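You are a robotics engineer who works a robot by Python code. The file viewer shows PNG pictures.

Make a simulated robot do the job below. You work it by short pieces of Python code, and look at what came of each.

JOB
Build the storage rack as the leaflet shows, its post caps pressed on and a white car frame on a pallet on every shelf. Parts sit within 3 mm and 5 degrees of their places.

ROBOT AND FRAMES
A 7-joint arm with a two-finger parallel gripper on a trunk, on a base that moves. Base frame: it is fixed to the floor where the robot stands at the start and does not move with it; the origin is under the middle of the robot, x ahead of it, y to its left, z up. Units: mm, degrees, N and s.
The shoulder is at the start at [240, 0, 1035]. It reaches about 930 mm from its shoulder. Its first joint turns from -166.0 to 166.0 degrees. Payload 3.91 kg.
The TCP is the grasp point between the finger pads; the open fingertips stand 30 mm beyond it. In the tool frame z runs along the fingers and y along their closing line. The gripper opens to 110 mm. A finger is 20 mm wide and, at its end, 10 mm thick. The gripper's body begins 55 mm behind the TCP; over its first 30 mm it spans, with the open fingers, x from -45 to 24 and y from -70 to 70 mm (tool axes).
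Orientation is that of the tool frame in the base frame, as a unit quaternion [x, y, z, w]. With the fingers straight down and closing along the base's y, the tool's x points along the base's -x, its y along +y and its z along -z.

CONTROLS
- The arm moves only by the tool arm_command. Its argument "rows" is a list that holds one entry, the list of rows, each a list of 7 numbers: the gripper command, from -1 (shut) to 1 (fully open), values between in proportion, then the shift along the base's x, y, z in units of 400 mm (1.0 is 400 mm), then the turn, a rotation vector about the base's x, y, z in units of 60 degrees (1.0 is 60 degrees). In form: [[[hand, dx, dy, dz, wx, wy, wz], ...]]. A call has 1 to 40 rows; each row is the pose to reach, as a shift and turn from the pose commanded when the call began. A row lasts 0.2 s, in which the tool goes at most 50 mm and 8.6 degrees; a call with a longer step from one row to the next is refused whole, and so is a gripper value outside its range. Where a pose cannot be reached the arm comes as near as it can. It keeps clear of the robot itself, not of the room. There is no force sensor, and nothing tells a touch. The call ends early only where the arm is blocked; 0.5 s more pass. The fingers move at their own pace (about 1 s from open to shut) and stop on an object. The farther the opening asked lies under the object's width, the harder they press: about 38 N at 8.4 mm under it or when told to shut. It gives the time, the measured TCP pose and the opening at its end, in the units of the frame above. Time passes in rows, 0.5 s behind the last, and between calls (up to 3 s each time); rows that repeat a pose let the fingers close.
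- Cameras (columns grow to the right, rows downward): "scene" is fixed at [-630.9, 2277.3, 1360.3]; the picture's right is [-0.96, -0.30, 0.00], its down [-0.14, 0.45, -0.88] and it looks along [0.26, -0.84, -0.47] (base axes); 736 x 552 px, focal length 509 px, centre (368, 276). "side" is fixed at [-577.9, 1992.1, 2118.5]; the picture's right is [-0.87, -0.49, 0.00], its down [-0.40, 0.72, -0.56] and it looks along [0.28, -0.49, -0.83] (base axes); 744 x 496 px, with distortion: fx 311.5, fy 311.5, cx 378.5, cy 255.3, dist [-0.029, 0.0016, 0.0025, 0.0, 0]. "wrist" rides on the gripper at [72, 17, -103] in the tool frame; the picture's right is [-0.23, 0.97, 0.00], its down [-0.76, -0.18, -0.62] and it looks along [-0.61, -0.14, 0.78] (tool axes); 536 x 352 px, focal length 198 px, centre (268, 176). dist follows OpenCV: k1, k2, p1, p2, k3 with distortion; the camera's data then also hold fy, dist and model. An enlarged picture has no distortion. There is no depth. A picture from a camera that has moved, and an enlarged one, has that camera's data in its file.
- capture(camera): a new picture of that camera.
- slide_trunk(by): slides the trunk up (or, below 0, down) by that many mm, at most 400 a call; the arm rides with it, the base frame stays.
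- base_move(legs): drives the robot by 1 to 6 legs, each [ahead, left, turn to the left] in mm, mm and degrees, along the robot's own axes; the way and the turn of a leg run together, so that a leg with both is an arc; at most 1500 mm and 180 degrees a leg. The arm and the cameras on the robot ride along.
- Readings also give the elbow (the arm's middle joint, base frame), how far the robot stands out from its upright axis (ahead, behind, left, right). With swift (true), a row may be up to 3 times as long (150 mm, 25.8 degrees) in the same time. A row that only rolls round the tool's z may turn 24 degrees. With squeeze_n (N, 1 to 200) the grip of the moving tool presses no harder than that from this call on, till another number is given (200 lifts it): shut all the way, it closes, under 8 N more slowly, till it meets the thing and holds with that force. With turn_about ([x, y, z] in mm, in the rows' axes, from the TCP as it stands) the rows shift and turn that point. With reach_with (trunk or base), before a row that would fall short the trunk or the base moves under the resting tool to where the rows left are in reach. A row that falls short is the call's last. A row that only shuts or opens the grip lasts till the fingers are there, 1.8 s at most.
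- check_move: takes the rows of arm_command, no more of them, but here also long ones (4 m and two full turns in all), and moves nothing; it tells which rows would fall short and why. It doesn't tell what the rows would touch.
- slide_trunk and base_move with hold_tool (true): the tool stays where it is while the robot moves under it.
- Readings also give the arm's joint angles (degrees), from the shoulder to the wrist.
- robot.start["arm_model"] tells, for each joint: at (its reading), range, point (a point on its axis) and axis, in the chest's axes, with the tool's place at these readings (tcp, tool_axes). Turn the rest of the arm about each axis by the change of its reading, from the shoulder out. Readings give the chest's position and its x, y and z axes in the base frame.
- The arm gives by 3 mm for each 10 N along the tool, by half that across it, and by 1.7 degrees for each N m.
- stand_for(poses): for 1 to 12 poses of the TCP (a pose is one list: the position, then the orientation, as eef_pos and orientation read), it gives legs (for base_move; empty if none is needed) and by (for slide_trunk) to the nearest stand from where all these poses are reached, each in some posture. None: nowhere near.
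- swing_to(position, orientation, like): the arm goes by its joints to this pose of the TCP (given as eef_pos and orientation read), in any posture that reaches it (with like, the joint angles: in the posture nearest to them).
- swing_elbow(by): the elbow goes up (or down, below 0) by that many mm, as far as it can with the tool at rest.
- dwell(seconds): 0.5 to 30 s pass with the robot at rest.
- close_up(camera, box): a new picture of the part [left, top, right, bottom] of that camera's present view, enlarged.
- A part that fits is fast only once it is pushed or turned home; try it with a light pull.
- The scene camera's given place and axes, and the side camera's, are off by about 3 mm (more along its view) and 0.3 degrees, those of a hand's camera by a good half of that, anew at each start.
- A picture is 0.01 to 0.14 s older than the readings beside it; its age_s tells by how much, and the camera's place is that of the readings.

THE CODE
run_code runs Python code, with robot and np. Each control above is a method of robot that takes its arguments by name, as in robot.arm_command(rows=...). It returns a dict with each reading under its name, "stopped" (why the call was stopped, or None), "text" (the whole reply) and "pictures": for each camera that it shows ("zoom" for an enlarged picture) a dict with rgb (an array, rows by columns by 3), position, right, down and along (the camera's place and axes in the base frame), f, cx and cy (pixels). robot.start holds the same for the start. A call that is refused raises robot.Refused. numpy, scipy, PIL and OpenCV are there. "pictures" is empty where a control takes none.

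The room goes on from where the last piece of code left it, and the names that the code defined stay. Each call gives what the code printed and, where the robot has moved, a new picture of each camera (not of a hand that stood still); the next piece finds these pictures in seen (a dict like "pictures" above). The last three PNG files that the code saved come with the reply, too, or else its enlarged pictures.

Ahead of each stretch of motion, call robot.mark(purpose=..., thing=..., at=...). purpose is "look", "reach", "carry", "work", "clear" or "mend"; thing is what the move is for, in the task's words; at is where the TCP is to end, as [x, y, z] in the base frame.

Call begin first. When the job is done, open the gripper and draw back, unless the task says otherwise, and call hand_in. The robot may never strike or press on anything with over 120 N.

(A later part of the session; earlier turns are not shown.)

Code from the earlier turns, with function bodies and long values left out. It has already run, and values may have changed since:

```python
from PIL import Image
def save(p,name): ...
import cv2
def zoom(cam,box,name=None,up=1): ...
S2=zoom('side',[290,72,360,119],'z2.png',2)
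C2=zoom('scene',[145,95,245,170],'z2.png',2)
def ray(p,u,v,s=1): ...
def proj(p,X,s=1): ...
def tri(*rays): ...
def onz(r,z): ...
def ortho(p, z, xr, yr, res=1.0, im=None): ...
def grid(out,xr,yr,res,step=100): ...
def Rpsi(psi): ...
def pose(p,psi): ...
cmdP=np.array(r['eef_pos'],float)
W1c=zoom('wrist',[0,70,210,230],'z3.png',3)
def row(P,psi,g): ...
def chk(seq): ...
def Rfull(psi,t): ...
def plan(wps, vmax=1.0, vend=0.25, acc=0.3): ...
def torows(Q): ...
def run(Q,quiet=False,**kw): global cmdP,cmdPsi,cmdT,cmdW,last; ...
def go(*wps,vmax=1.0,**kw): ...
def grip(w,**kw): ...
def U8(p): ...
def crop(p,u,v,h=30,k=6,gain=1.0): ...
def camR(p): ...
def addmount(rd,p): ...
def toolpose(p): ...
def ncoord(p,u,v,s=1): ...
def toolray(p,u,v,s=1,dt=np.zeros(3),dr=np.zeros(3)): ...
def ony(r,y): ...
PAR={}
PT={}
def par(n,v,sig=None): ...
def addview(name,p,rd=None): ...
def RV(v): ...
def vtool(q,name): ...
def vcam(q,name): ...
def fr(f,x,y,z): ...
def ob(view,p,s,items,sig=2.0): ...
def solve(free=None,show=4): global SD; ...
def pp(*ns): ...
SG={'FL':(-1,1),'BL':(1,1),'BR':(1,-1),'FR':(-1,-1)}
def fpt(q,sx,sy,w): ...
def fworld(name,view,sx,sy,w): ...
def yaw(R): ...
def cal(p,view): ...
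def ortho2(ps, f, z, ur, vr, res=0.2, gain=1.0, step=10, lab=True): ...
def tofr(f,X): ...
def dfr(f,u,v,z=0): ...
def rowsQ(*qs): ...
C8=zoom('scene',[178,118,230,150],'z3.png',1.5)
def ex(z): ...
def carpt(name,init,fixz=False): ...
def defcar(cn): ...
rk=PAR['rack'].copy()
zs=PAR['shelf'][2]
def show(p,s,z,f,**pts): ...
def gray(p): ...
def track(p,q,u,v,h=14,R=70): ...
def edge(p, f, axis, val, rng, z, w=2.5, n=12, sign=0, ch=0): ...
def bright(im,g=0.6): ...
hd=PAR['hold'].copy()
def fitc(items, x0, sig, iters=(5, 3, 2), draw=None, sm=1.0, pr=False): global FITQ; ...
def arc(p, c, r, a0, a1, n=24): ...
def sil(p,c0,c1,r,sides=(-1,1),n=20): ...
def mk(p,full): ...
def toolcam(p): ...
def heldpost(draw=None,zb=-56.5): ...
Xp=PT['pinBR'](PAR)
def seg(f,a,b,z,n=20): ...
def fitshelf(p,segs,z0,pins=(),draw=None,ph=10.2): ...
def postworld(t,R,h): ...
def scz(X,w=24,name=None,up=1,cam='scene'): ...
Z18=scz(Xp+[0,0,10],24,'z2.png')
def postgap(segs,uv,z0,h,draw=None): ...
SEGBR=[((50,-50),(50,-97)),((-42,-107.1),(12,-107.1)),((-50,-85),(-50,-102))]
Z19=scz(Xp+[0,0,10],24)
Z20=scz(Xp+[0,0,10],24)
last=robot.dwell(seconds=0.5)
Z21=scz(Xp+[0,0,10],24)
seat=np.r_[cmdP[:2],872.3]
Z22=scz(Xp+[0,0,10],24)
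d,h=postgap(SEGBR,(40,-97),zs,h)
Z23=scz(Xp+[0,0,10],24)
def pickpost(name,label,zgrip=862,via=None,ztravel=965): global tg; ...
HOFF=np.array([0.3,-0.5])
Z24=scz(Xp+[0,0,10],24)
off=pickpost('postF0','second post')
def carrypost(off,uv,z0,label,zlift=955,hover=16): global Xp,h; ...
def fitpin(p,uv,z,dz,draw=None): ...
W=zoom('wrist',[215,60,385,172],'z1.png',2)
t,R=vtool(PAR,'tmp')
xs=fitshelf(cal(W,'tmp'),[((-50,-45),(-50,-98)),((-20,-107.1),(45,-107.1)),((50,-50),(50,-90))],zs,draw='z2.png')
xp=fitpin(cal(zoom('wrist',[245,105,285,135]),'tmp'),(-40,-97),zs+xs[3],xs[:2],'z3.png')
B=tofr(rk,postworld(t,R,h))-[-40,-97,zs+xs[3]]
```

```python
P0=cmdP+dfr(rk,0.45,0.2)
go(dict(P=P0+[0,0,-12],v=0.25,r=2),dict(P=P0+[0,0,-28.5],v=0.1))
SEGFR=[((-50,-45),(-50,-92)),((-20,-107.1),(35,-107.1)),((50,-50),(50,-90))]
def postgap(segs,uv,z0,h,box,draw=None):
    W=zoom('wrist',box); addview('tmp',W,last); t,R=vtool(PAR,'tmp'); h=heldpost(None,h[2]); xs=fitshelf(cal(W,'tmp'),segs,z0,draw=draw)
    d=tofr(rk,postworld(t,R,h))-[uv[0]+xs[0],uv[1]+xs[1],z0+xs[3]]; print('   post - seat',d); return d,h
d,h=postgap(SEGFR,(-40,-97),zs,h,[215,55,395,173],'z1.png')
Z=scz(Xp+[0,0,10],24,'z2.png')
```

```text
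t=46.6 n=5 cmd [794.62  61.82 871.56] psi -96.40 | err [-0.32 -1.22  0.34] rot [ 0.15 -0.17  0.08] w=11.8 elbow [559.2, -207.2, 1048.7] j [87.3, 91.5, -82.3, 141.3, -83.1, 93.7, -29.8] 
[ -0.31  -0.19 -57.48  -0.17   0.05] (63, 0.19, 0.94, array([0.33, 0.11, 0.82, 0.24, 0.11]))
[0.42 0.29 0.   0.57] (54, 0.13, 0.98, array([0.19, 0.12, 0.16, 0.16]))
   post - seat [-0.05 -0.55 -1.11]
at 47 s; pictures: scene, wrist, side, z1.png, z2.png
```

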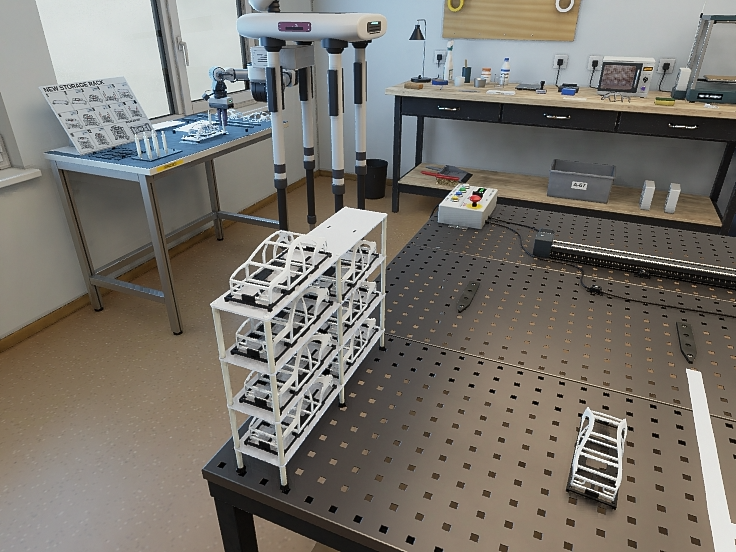

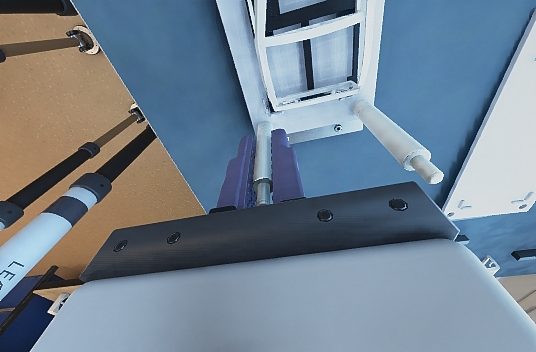

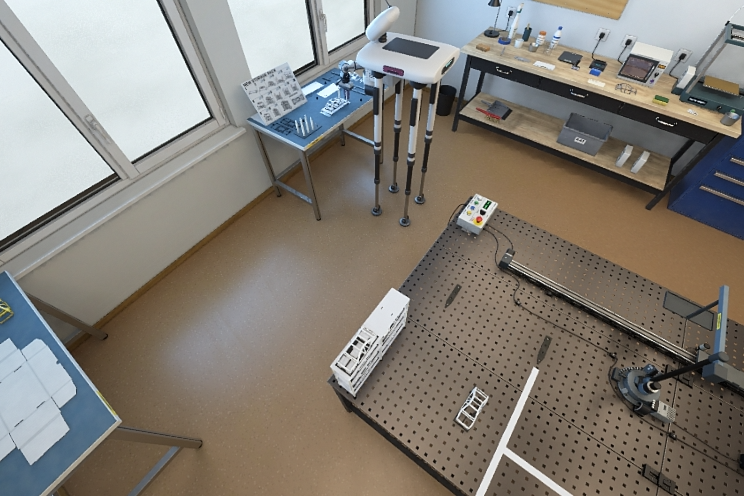

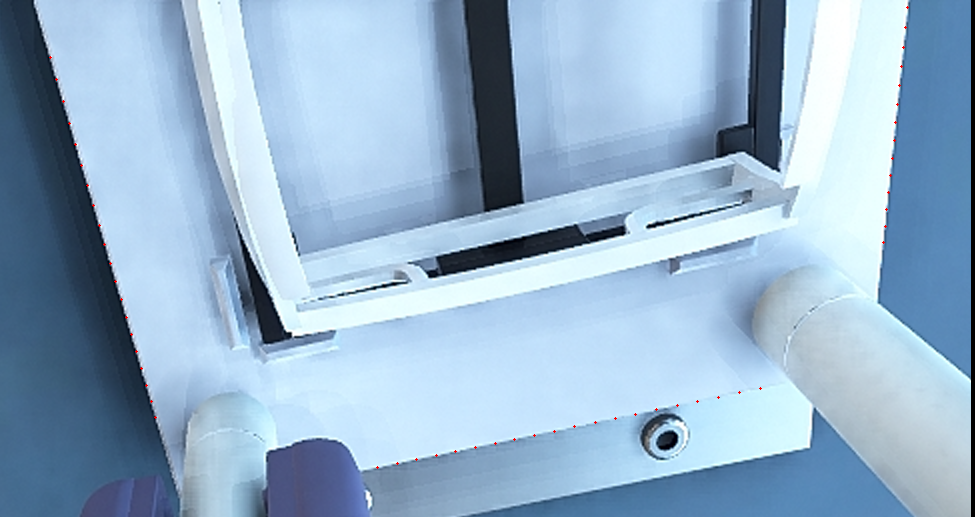

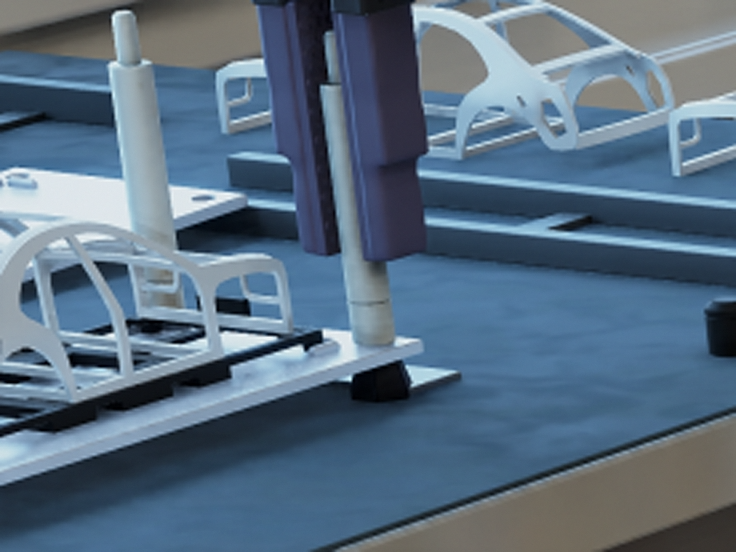

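```python
def release(label,w=28):
    robot.mark(purpose='clear',thing=label,at=[float(cmdP[0]),float(cmdP[1]),float(cmdP[2]+90)]); grip(w)
release('second post')
off=pickpost('postB1','third post')
assert abs(off[0])<3 and abs(off[1])<4
carrypost(off,(40,97),zs,'third post',zlift=925)
W=zoom('wrist',[170,85,340,197],'z1.png',2); addview('tmp',W,last); t,R=vtool(PAR,'tmp')
xs=fitshelf(cal(W,'tmp'),[((50,96),(50,104)),((-45,107.1),(45,107.1)),((-50,85),(-50,104))],zs,draw='z2.png')
xp=fitpin(cal(zoom('wrist',[245,105,285,135]),'tmp'),(40,97),zs+0.3,xs[:2],'z3.png')
B=tofr(rk,postworld(t,R,h))-[40,97,zs+0.3]; print(B,B[:2]-xp,B[:2]-xs[:2])
```

```text
t=47.3 n=1 cmd [794.62  61.82 871.56] psi -96.40 | err [ 0.08 -0.52 -1.46] rot [ 0.15 -0.17  0.08] w=27.9 elbow [558.5, -207.9, 1048.0] j [87.2, 91.4, -82.6, 141.3, -83.4, 93.5, -29.7] 
t=51.0 n=17 cmd [875.48 472.26 862.6 ] psi -96.45 | err [-0.78 -1.46  0.2 ] rot [-0.15  0.17  0.29] w=31.8 elbow [858.9, 113.4, 1101.9] j [11.5, 101.0, -93.6, 105.4, -80.1, 83.8, 9.0] 
[876.34 471.01 805.06] (87, 0.16, 1.0, array([0.06, 0.13, 0.2 ]))
   post - tcp (u,v,z) [  0.3    0.56 -57.55]
t=51.9 n=2 cmd [875.79 472.62 862.6 ] psi -96.45 | err [ 0.01 -1.02 -0.7 ] rot [-0.15  0.17  0.29] w=12.1 elbow [858.6, 113.2, 1101.7] j [11.3, 101.0, -93.6, 105.1, -80.1, 83.8, 8.9] 
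[  0.63  -0.16 -57.37  -0.06   0.03] (68, 0.16, 0.97, array([0.32, 0.11, 0.77, 0.23, 0.12]))
t=54.5 n=11 cmd [895.47 246.52 900.08] psi -96.40 | err [-0.07  0.58 -0.58] rot [-0.16  0.01  0.24] w=12.1 elbow [766.2, -90.5, 1107.5] j [47.9, 101.3, -84.8, 122.2, -77.5, 88.5, -9.5] 
[  0.72  -0.18 -57.44  -0.06   0.04] (68, 0.23, 0.93, array([0.33, 0.12, 0.78, 0.23, 0.11]))
[ 0.48  0.97 -0.01  0.79] (60, 0.16, 1.0, array([0.26, 0.11, 0.14, 0.22]))
[0.59 1.02] (25, 0.81, 0.56, array([0.04, 0.08]))
[ 0.29  0.53 26.9 ] [-0.3  -0.49] [-0.19 -0.43]
at 54 s; pictures: scene, wrist, side, z1.png, z2.png, z3.png
```

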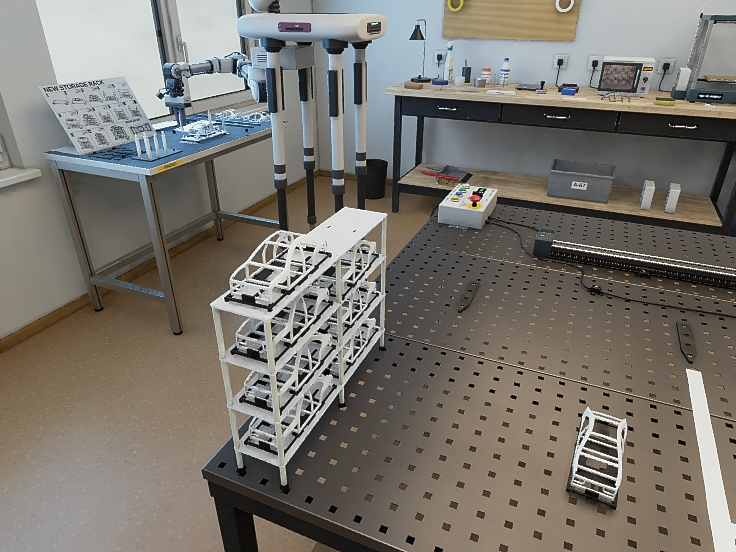

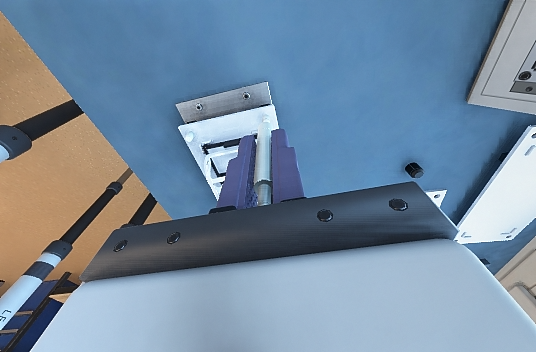

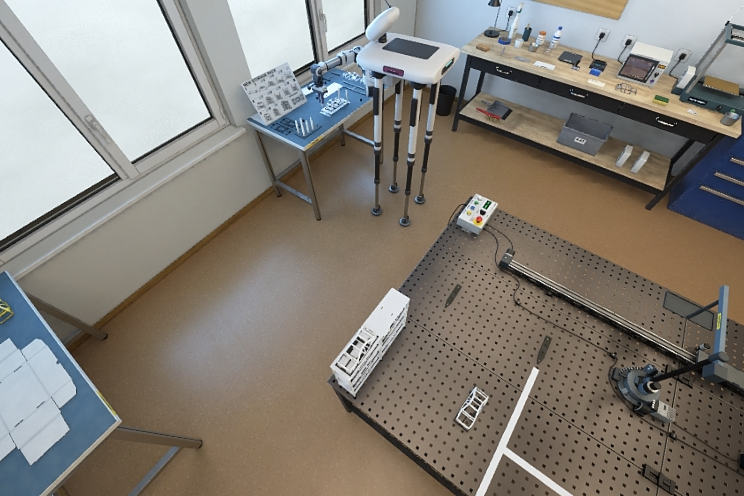

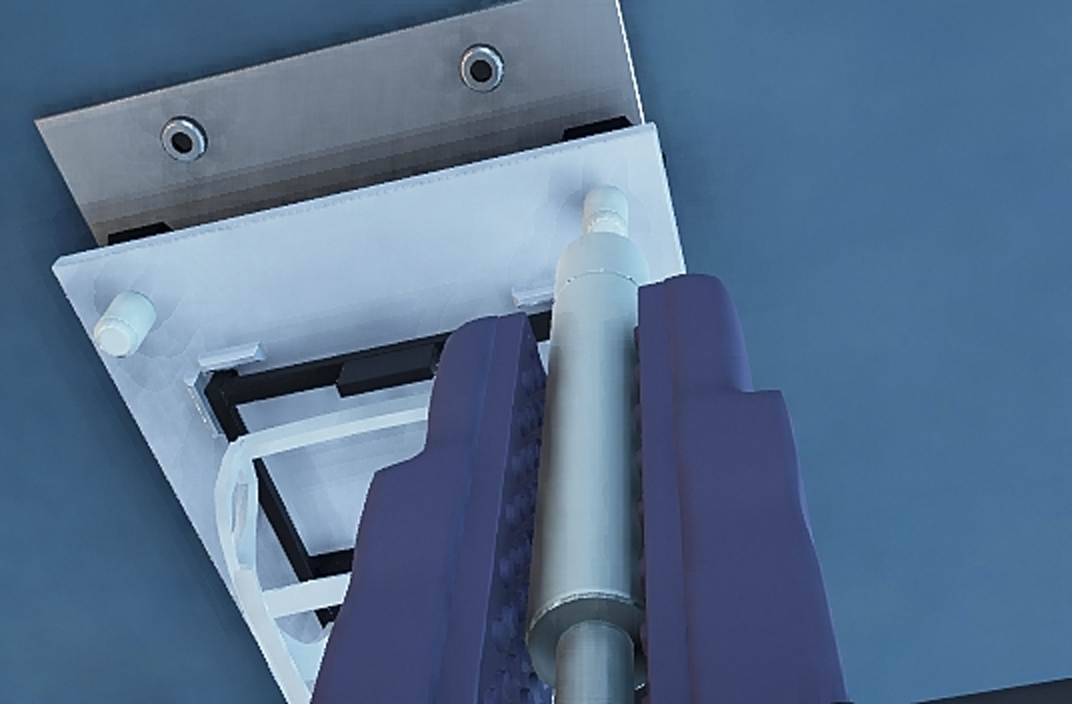

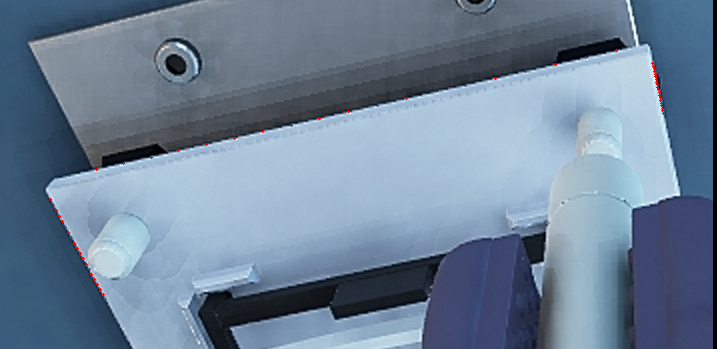

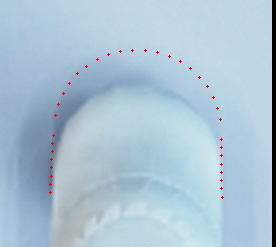

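```python
def fitshelf(p,segs,z0,draw=None,x0=(0,0,0,0),sig=(3,3,0.3,3)):
    def fn(x):
        f=np.r_[fr(rk,x[0],x[1],0)[:2],rk[2]+x[2]]; z=z0+x[3]; return [seg(f,s[0],s[1],z+(s[2] if len(s)>2 else 0)) for s in segs]
    return fitc([(p,fn)],x0,sig,iters=(7,4,2),draw=draw,pr=True)
xs=fitshelf(cal(W,'tmp'),[((50,92),(50,104),-4),((-45,107.1),(45,107.1),-4),((-50,60),(-50,104))],zs)
xp=fitpin(cal(zoom('wrist',[245,105,285,135]),'tmp'),(40,97),zs+xs[3],xs[:2]-[0.2,0.3],'z3.png')
B=tofr(rk,postworld(t,R,h))-[40,97,zs+xs[3]]; print(B,B[:2]-xp,B[:2]-xs[:2])
```

```text
[ 0.17 -0.49 -0.07  0.41] (60, 0.15, 1.0, array([0.25, 0.11, 0.14, 0.23]))
[ 0.21 -0.6 ] (36, 0.39, 0.83, array([0.03, 0.06]))
[ 0.29  0.53 26.79] [0.08 1.13] [0.12 1.02]
at 54 s; pictures: z3.png
```

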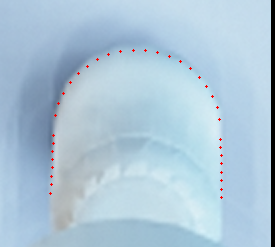

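```python
def insert(du,dv,gap,over=2.0):
    P0=cmdP+dfr(rk,du,dv)
    go(dict(P=P0+[0,0,-10],v=0.25,r=2),dict(P=P0+[0,0,-(gap+1+over)],v=0.1))
insert(-0.15,-1.2,B[2])
d,h=postgap([((50,98),(50,104),-4),((-45,107.1),(45,107.1),-4),((-50,70),(-50,104))],(40,97),zs,h,[160,85,340,203])
assert d[2]<0
release('third post')
off=pickpost('postF1','fourth post')
assert abs(off[0])<3 and abs(off[1])<4
carrypost(off,(-40,97),zs,'fourth post',zlift=925)
W=zoom('wrist',[225,75,395,187]); addview('tmp',W,last); t,R=vtool(PAR,'tmp')
SEGFL=[((-50,96),(-50,104)),((-45,107.1),(45,107.1),-4),((50,70),(50,104))]
xs=fitshelf(cal(W,'tmp'),SEGFL[:2]+[((50,100),(50,106)),((50,45),(50,75))],zs,draw='z2.png')
xp=fitpin(cal(zoom('wrist',[245,105,285,135]),'tmp'),(-40,97),zs+xs[3],xs[:2],'z3.png')
B=tofr(rk,postworld(t,R,h))-[-40,97,zs+xs[3]]; print(B,B[:2]-xp,B[:2]-xs[:2])
```

```text
t=55.7 n=5 cmd [895.19 245.35 870.28] psi -96.40 | err [0.51 0.05 1.62] rot [-0.16  0.01  0.16] w=12.1 elbow [767.7, -93.4, 1091.9] j [48.0, 99.6, -88.2, 123.1, -80.9, 86.4, -9.1] 
[  0.77  -0.14 -57.74   0.07  -0.02] (66, 0.2, 0.91, array([0.36, 0.12, 0.88, 0.26, 0.12]))
[ 0.65  0.2  -0.07 -0.23] (60, 0.17, 1.0, array([0.26, 0.1 , 0.14, 0.19]))
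   post - seat [-0.1  -0.62 -0.96]
t=56.6 n=1 cmd [895.19 245.35 870.28] psi -96.40 | err [ 0.21 -1.15 -0.78] rot [-0.16  0.01  0.16] w=27.8 elbow [764.7, -89.9, 1093.7] j [48.1, 99.5, -88.5, 123.3, -81.3, 86.2, -9.0] 
t=59.8 n=14 cmd [821.18 478.4  862.6 ] psi -96.45 | err [-0.68 -0.6   0.4 ] rot [-0.17 -0.15  0.21] w=31.9 elbow [856.6, 124.5, 1120.5] j [9.9, 104.2, -94.8, 112.8, -78.7, 80.3, 17.4] 
[820.94 477.17 804.62] (84, 0.22, 1.0, array([0.06, 0.15, 0.23]))
   post - tcp (u,v,z) [  0.28  -0.39 -57.69]
t=60.7 n=2 cmd [821.39 478.1  862.6 ] psi -96.45 | err [-0.89 -0.3   0.6 ] rot [-0.09 -0.08  0.13] w=12.0 elbow [856.6, 124.5, 1120.5] j [9.9, 104.2, -94.7, 112.9, -78.7, 80.3, 17.4] 
[  0.15  -0.11 -57.58  -0.09  -0.  ] (67, 0.17, 0.99, array([0.31, 0.1 , 0.75, 0.22, 0.12]))
t=63.3 n=11 cmd [815.87 254.98 900.28] psi -96.40 | err [-0.67 -1.68 -1.48] rot [-0.17 -0.15  0.16] w=12.0 elbow [748.8, -104.5, 1125.6] j [51.1, 103.7, -82.7, 136.1, -75.3, 85.2, 1.2] 
[  0.05  -0.14 -57.38  -0.17   0.05] (65, 0.18, 0.95, array([0.34, 0.11, 0.84, 0.25, 0.13]))
[-0.14 -0.21 -0.03  0.11] (79, 0.19, 0.99, array([0.17, 0.09, 0.1 , 0.18]))
[-0.23 -0.21] (36, 0.3, 0.89, array([0.02, 0.06]))
[-0.33 -1.15 26.26] [-0.1  -0.94] [-0.18 -0.94]
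at 63 s; pictures: scene, wrist, side, z1.png, z2.png, z3.png
```

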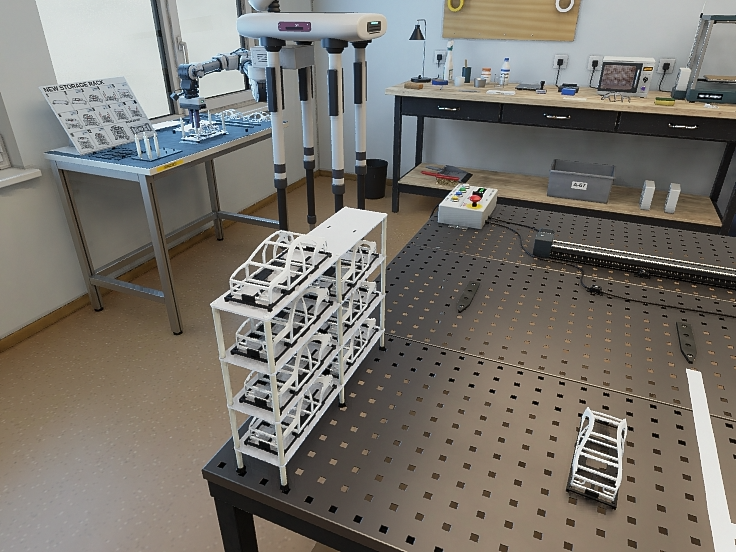

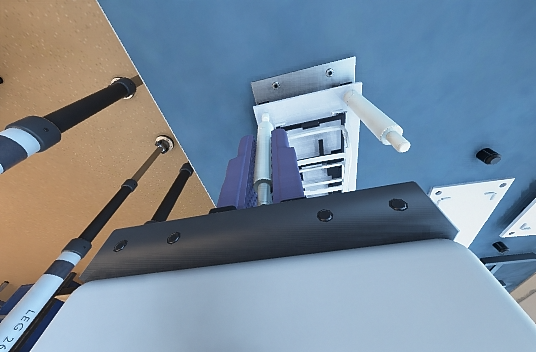

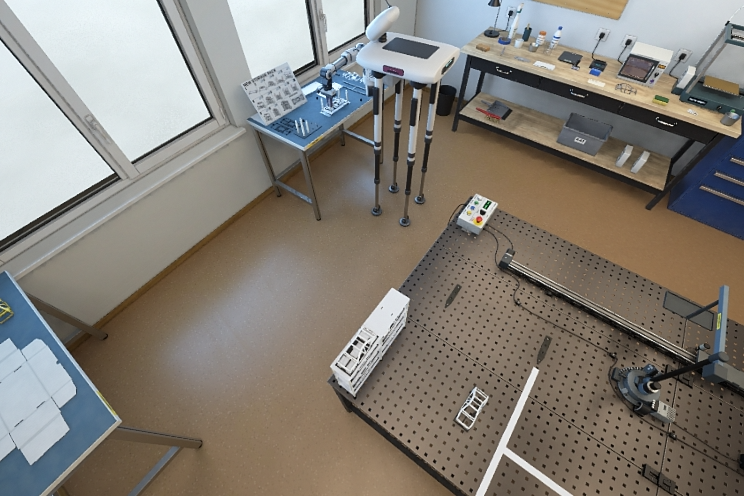

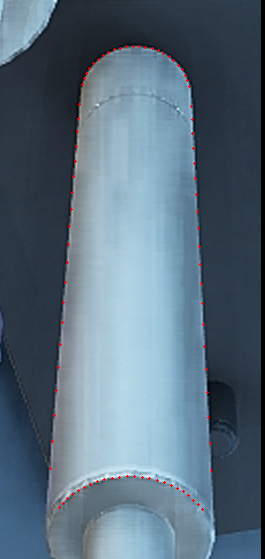

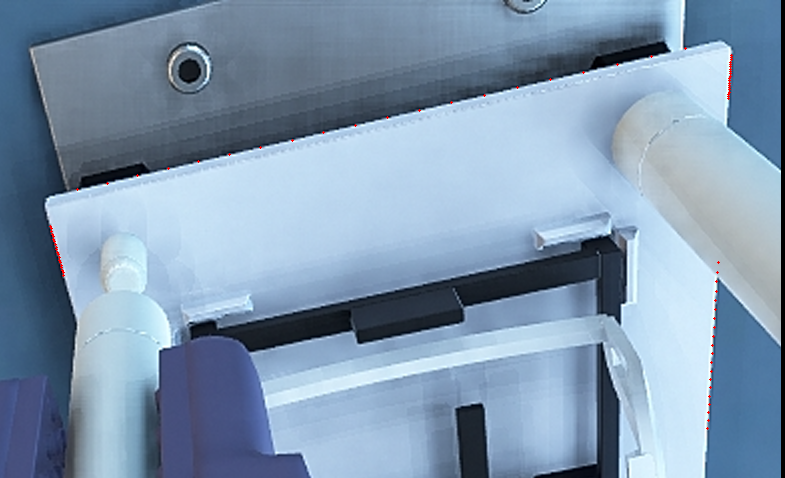

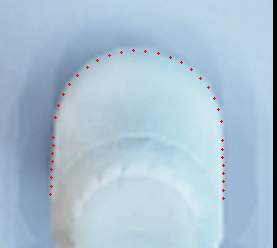

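```python
insert(0.1,0.65,B[2])
d,h=postgap([((-50,98),(-50,105)),((-45,107.1),(45,107.1),-4),((50,102),(50,106)),((50,40),(50,62))],(-40,97),zs,h,[225,75,405,193])
W30=zoom('wrist',[400,150,536,270],'z1.png',2); addview('v30',W30,last)
par('shA',[1038,-25,-5.5]); par('shAz',[809,0,-3],[50,0.5,5]); par('shB',[1165,45,-12]); par('shBz',[816,0,0],[50,0.5,0.5])
def shpt(q,s,u,v,dz=0):
    Rm=RV([0,0,q[s][2]])@RV([q[s+'z'][2],q[s+'z'][1],0]); return np.r_[q[s][:2],q[s+'z'][0]]+Rm@np.array([u,v,dz])
for s in('shA','shB'):
    for k,(a,b) in SG.items():
        PT[s+k]=lambda q,s=s,a=a,b=b: shpt(q,s,a*50,b*107.1); PT[s+'h'+k]=lambda q,s=s,a=a,b=b: shpt(q,s,a*40,b*97)
ob('side',S2,2,dict(shAhFL=(751,532),shAhBL=(604,465),shAhBR=(936,244),shAhFR=(1083,307),shABL=(569,469),shABR=(938,226),shAFR=(1120,303),shBhFL=(323,484),shBhFR=(684,288),shBhBR=(547,224),shBBR=(551,208),shBFR=(722,291)))
ob('scene',C8,1.5,dict(shAhFL=(205,349),shAhFR=(761,163),shAFR=(819,160),shBhFR=(89,171),shBFR=(150,168)))
ob('scene',C2,2,dict(shAhBL=(451,506),shABL=(411,513),shBBR=(390,377)))
ob('v1',W1c,3,dict(shAhFR=(793,749),shAhBR=(881,875),shAhBL=(1280,839),shABL=(1306,853),shBhFL=(1488,929)))
solve(free=['shA','shAz','shB','shBz']); pp('shA','shAz','shB','shBz')
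for n in('shAhFL','shAhBL','shBhFL','shBhBL'): print(n,proj(cal(W30,'v30'),PT[n](PAR),2))
```

```text
t=64.8 n=5 cmd [816.04 255.61 871.02] psi -96.40 | err [-0.44 -2.31  1.08] rot [-0.17 -0.15  0.08] w=11.9 elbow [754.6, -100.9, 1116.6] j [50.3, 102.2, -87.1, 136.7, -79.6, 83.1, 2.1] 
[  0.03  -0.13 -57.31  -0.21   0.09] (65, 0.17, 0.94, array([0.33, 0.11, 0.81, 0.24, 0.12]))
[ 0.64 -0.09 -0.01  0.07] (80, 0.18, 1.0, array([0.15, 0.09, 0.08, 0.15]))
   post - seat [ 0.05  0.07 -0.59]
rms 0.74 [('scene', 'shelfFL', 4.8), ('v2', 'shelfFL', 3.0), ('side', 'shelfFL', 2.9), ('v8', 'carA_kneeN', 2.7)]
shA [1027.82  -36.67   -9.02] +- [0.57 0.73 0.16]
shAz [808.15  -0.04  -2.72] +- [0.39 0.25 0.13]
shB [1176.16   31.76  -11.04] +- [1.02 1.14 0.25]
shBz [815.07  -0.04  -0.  ] +- [0.78 0.28 0.25]
shAhFL [577.5 340.1]
shAhBL [986.78 293.04]
shBhFL [1881.83 -130.28]
shBhBL [2532.24 -206.31]
at 65 s; pictures: scene, wrist, side, z1.png
```

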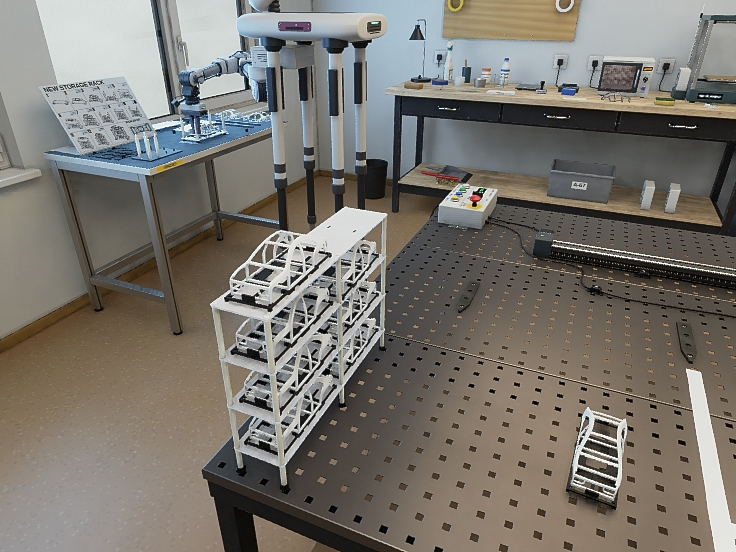

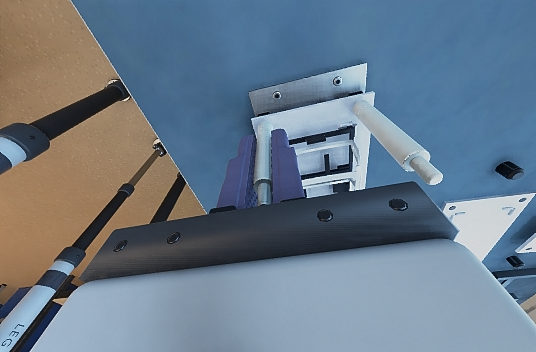

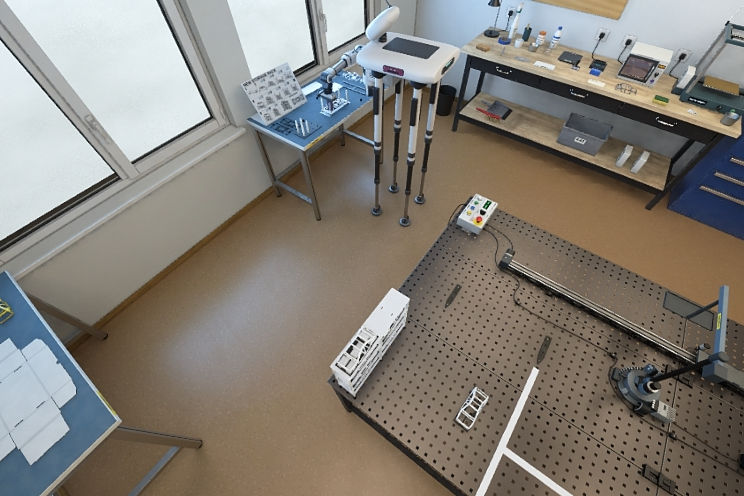

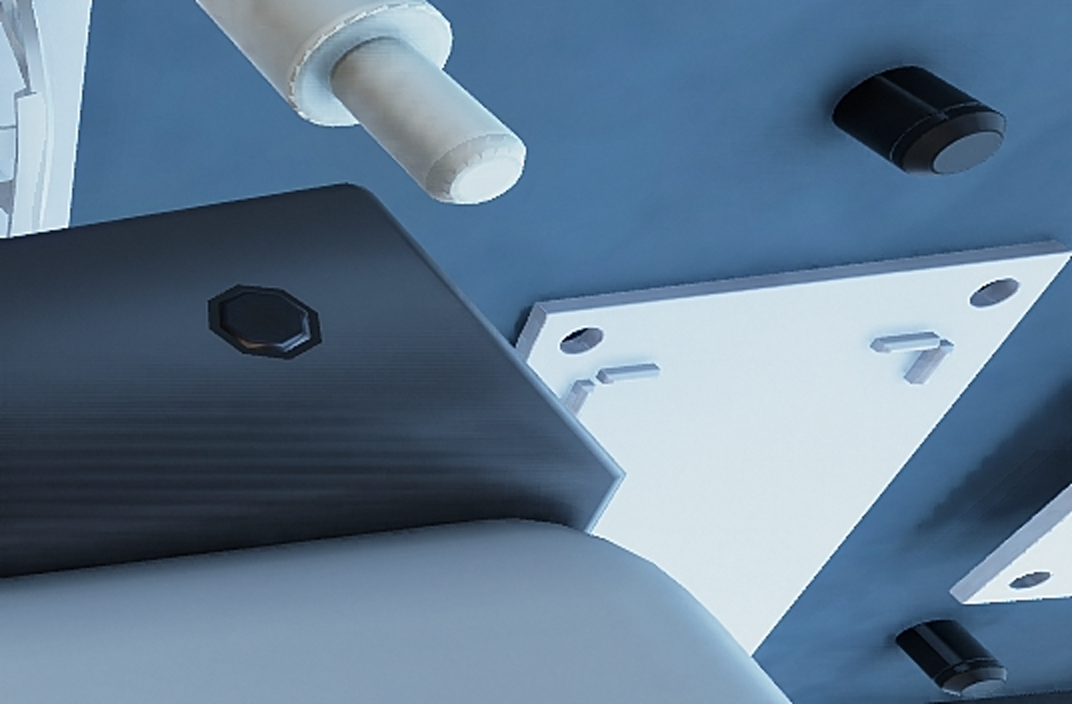

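```python
release('fourth post')
sA=PAR['shA']; tl=RV([0,0,sA[2]])@np.array([PAR['shAz'][2],0,0])
g=shpt(PAR,'shA',0,0,30-6.5); hv=shpt(PAR,'shA',0,0,30+45)
robot.mark(purpose='reach',thing='second shelf',at=list(map(float,g)))
go(dict(P=np.r_[cmdP[:2],960],r=15,v=0.8),dict(P=np.r_[900,150,975],w=70,r=60),dict(P=np.r_[hv[:2],960],w=110,psi=sA[2]-90,t=tl,r=35),dict(P=hv+[0,0,6],v=0.6,r=2),dict(P=hv,v=0.08))
rd=last; W31=zoom('wrist',[130,0,410,184],'z1.png',2); addview('v31',W31,rd); t,R=vtool(PAR,'v31'); print(t-cmdP)
```

```text
t=65.5 n=1 cmd [816.04 255.61 871.02] psi -96.40 | err [-0.84 -0.81 -2.92] rot [-0.17 -0.15  0.08] w=27.8 elbow [757.1, -100.0, 1111.4] j [50.3, 102.1, -87.6, 136.8, -80.0, 82.9, 2.2] 
t=68.8 n=15 cmd [1028.33  -33.14  883.06] psi -99.02 | err [-0.43 -1.26 -0.36] rot [0.04 0.03 0.26] w=109.7 elbow [692.9, -160.6, 1065.9] j [63.8, 94.9, -87.3, 91.2, -87.2, 94.1, -54.0] 
[-0.3  -1.79 -0.29]
at 69 s; pictures: scene, wrist, side, z1.png
```

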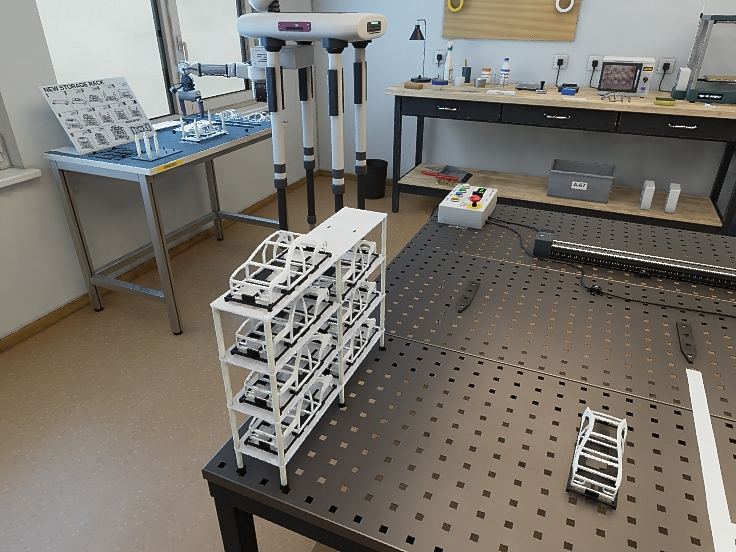

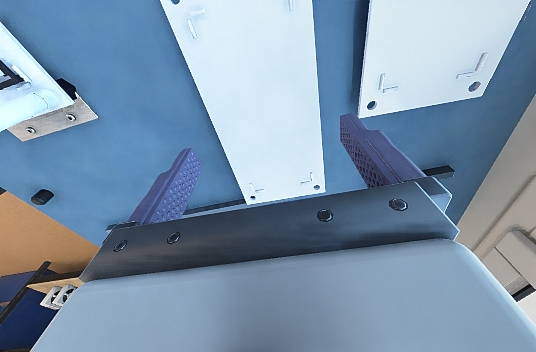

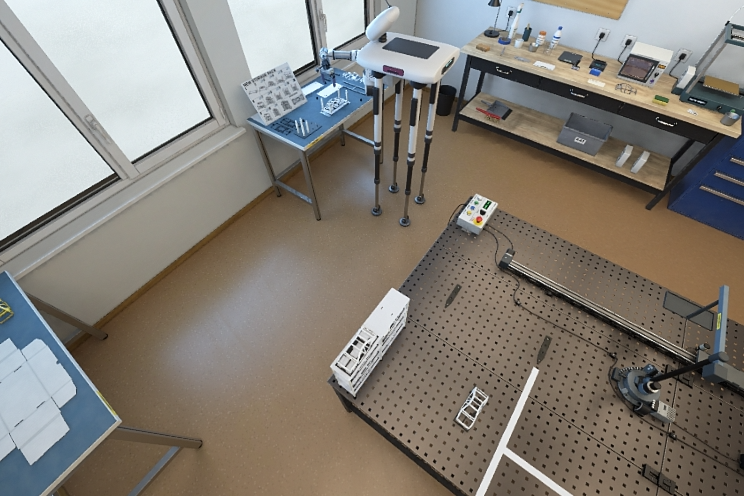

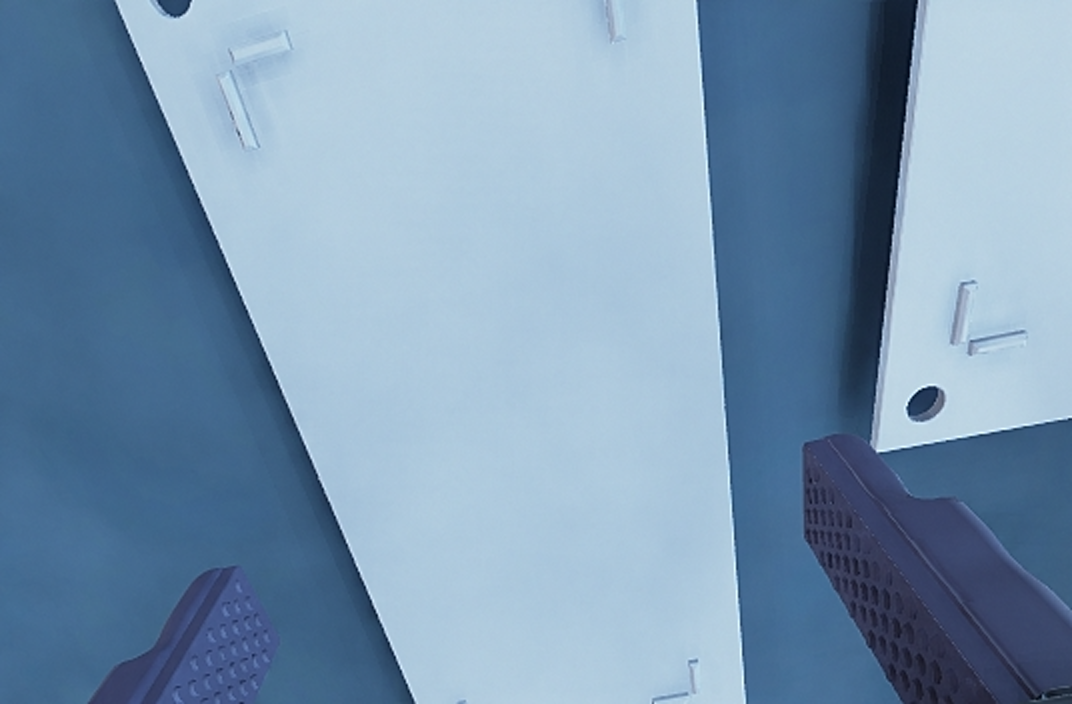

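```python
def shX(x,u,v,dz=0): return x[:3]+RV([0,0,x[3]])@RV([x[4],x[5],0])@np.array([u,v,dz])
def shfn(segs,holes,rh=4.1):
    def fn(x):
        L=[np.array([shX(x,a[0]+(b[0]-a[0])*k,a[1]+(b[1]-a[1])*k,s[0] if s else 0) for k in np.linspace(0,1,20)]) for a,b,*s in segs]
        L+=[np.array([shX(x,u+(x[6] if len(x)>6 else rh)*np.cos(a),v+(x[6] if len(x)>6 else rh)*np.sin(a)) for a in np.linspace(0,6.28,20)]) for u,v in holes]
        return L
    return fn
x0=[sA[0],sA[1],PAR['shAz'][0],sA[2],PAR['shAz'][2],0,4.1]
Wb=cal(zoom('wrist',[235,150,335,215]),'v31'); Wc=cal(zoom('wrist',[155,0,225,46]),'v31')
xA=fitc([(cal(W31,'v31'),shfn([((-50,90),(-50,-70)),((50,70),(50,-70))],[])),(Wb,shfn([((-45,-107.1),(45,-107.1))],[(40,-97),(-40,-97)])),(Wc,shfn([],[(-40,97)]))],x0,[3,3,2,1,0.5,0.3,0.5],iters=(10,5,3,2),draw='z1.png',pr=True)
sB=PAR['shB']; Wd=cal(zoom('wrist',[350,0,536,125]),'v31')
xB=fitc([(Wd,shfn([((-50,-100),(-50,-30),-4),((50,-100),(50,-40)),((-45,-107.1),(45,-107.1))],[(40,-97),(-40,-97)]))],[sB[0],sB[1],815,sB[2],0,0,4.1],[3,3,2,1,0.3,0.3,0.5],iters=(12,6,3,2),draw='z2.png',pr=True)
print((RV([0,0,xA[3]])@RV([xA[4],xA[5],0])).T@(t-xA[:3]))
```

```text
[1027.71  -37.34  808.67   -8.83   -2.82   -0.02    4.03] (103, 0.2, 0.99, array([0.07, 0.11, 0.16, 0.05, 0.13, 0.11, 0.05]))
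[1176.42   30.28  815.15  -10.71    0.     -0.11    4.06] (98, 0.18, 0.99, array([0.17, 0.34, 0.52, 0.15, 0.19, 0.28, 0.06]))
[-0.03 -1.22 74.14]
at 69 s; pictures: z1.png, z2.png
```

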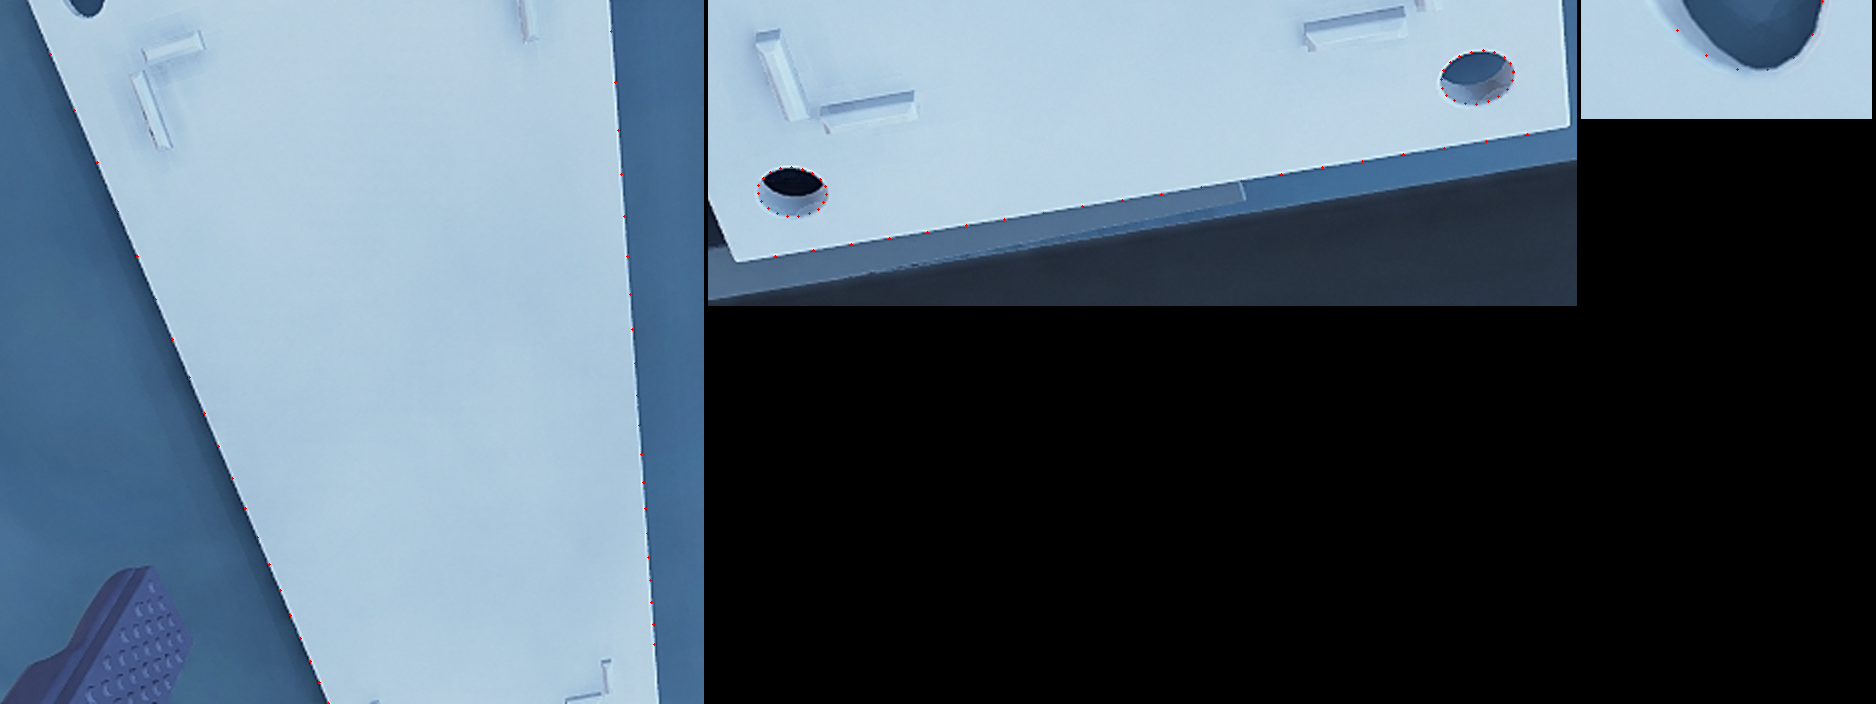

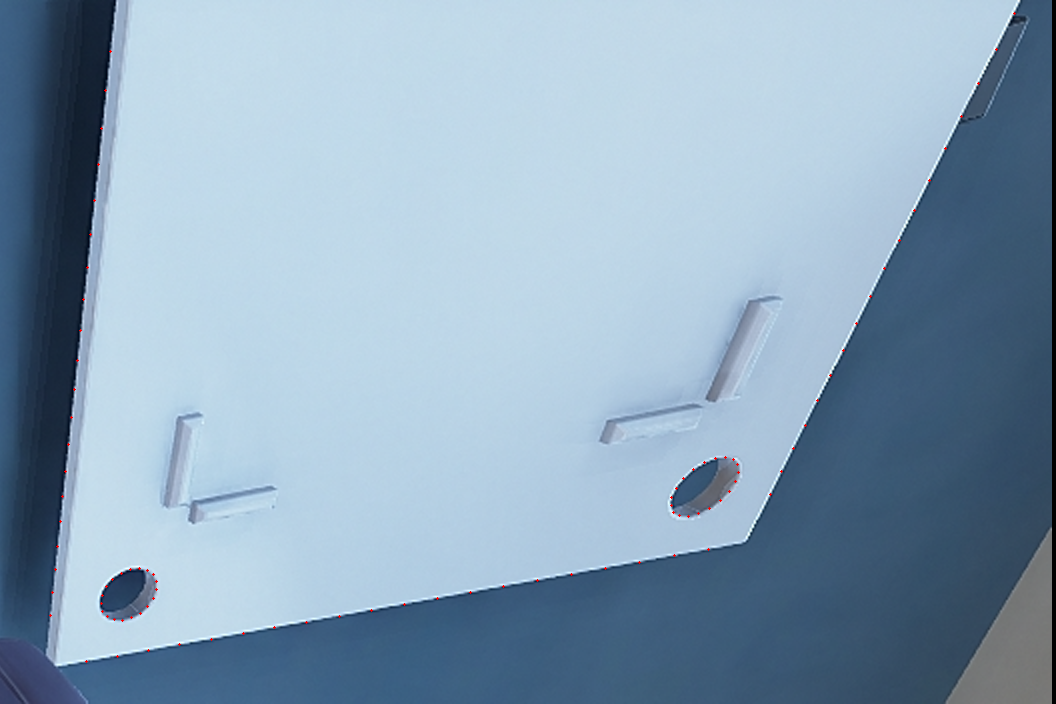

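```python
tc=toolcam(seen['wrist'])
for o in(20,28,32): print(o,[proj(tc,np.array([-(97-o+4),y,-24])) for y in(40,-40)])
g=shX(xA,0,30,24.2); err=t-cmdP; tl=RV([0,0,xA[3]])@np.array([xA[4],0,0])
robot.mark(purpose='reach',thing='second shelf',at=list(map(float,g)))
err=np.array([-0.3,-1.2,-0.3])
go(dict(P=shX(xA,0,30,52)-err,psi=xA[3]-90-0.1,t=tl,v=0.5,r=12),dict(P=g-err+[0,0,5],v=0.25,r=2),dict(P=g-err,v=0.08))
W32=zoom('wrist',[130,0,410,184],'z1.png',2); addview('v32',W32,last); t,R=vtool(PAR,'v32'); print((RV([0,0,xA[3]])@RV([xA[4],xA[5],0])).T@(t-xA[:3]))
def heldshelf(x0,draw=None):
    a=toolcam(zoom('wrist',[130,0,410,184])); b=toolcam(zoom('wrist',[130,0,220,59])); c=toolcam(zoom('wrist',[260,0,350,59]))
    return fitc([(a,shfn([((-50,95),(-50,60)),((50,90),(50,50))],[])),(b,shfn([((-48,107.1),(-20,107.1))],[(-40,97)])),(c,shfn([],[(40,97)]))],x0,[3,3,2,1,0.5,0.3,0.1],iters=(12,6,3,2),draw=draw,pr=True)
hs=heldshelf([30,0,-24.2,90,0,0,4.05],'z2.png')
```

```text
20 [array([307.87, -17.03]), array([154.37,  31.23])]
28 [array([309.57,   5.08]), array([162.79,  48.88])]
32 [array([310.36,  15.33]), array([166.72,  57.12])]
t=70.1 n=5 cmd [1032.78   -5.35  831.67] psi -98.93 | err [ 0.02  1.25 -1.17] rot [0.14 0.02 0.17] w=109.7 elbow [707.7, -151.3, 1042.2] j [61.3, 91.3, -91.4, 92.5, -90.8, 90.2, -50.3] 
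[ 0.51 31.79 23.11]
[ 30.31  -0.67 -23.98  89.99   0.39   0.86   4.1 ] (87, 0.21, 0.98, array([0.02, 0.11, 0.67, 0.03, 0.42, 0.47, 0.03]))
at 70 s; pictures: scene, wrist, side, z1.png, z2.png
```

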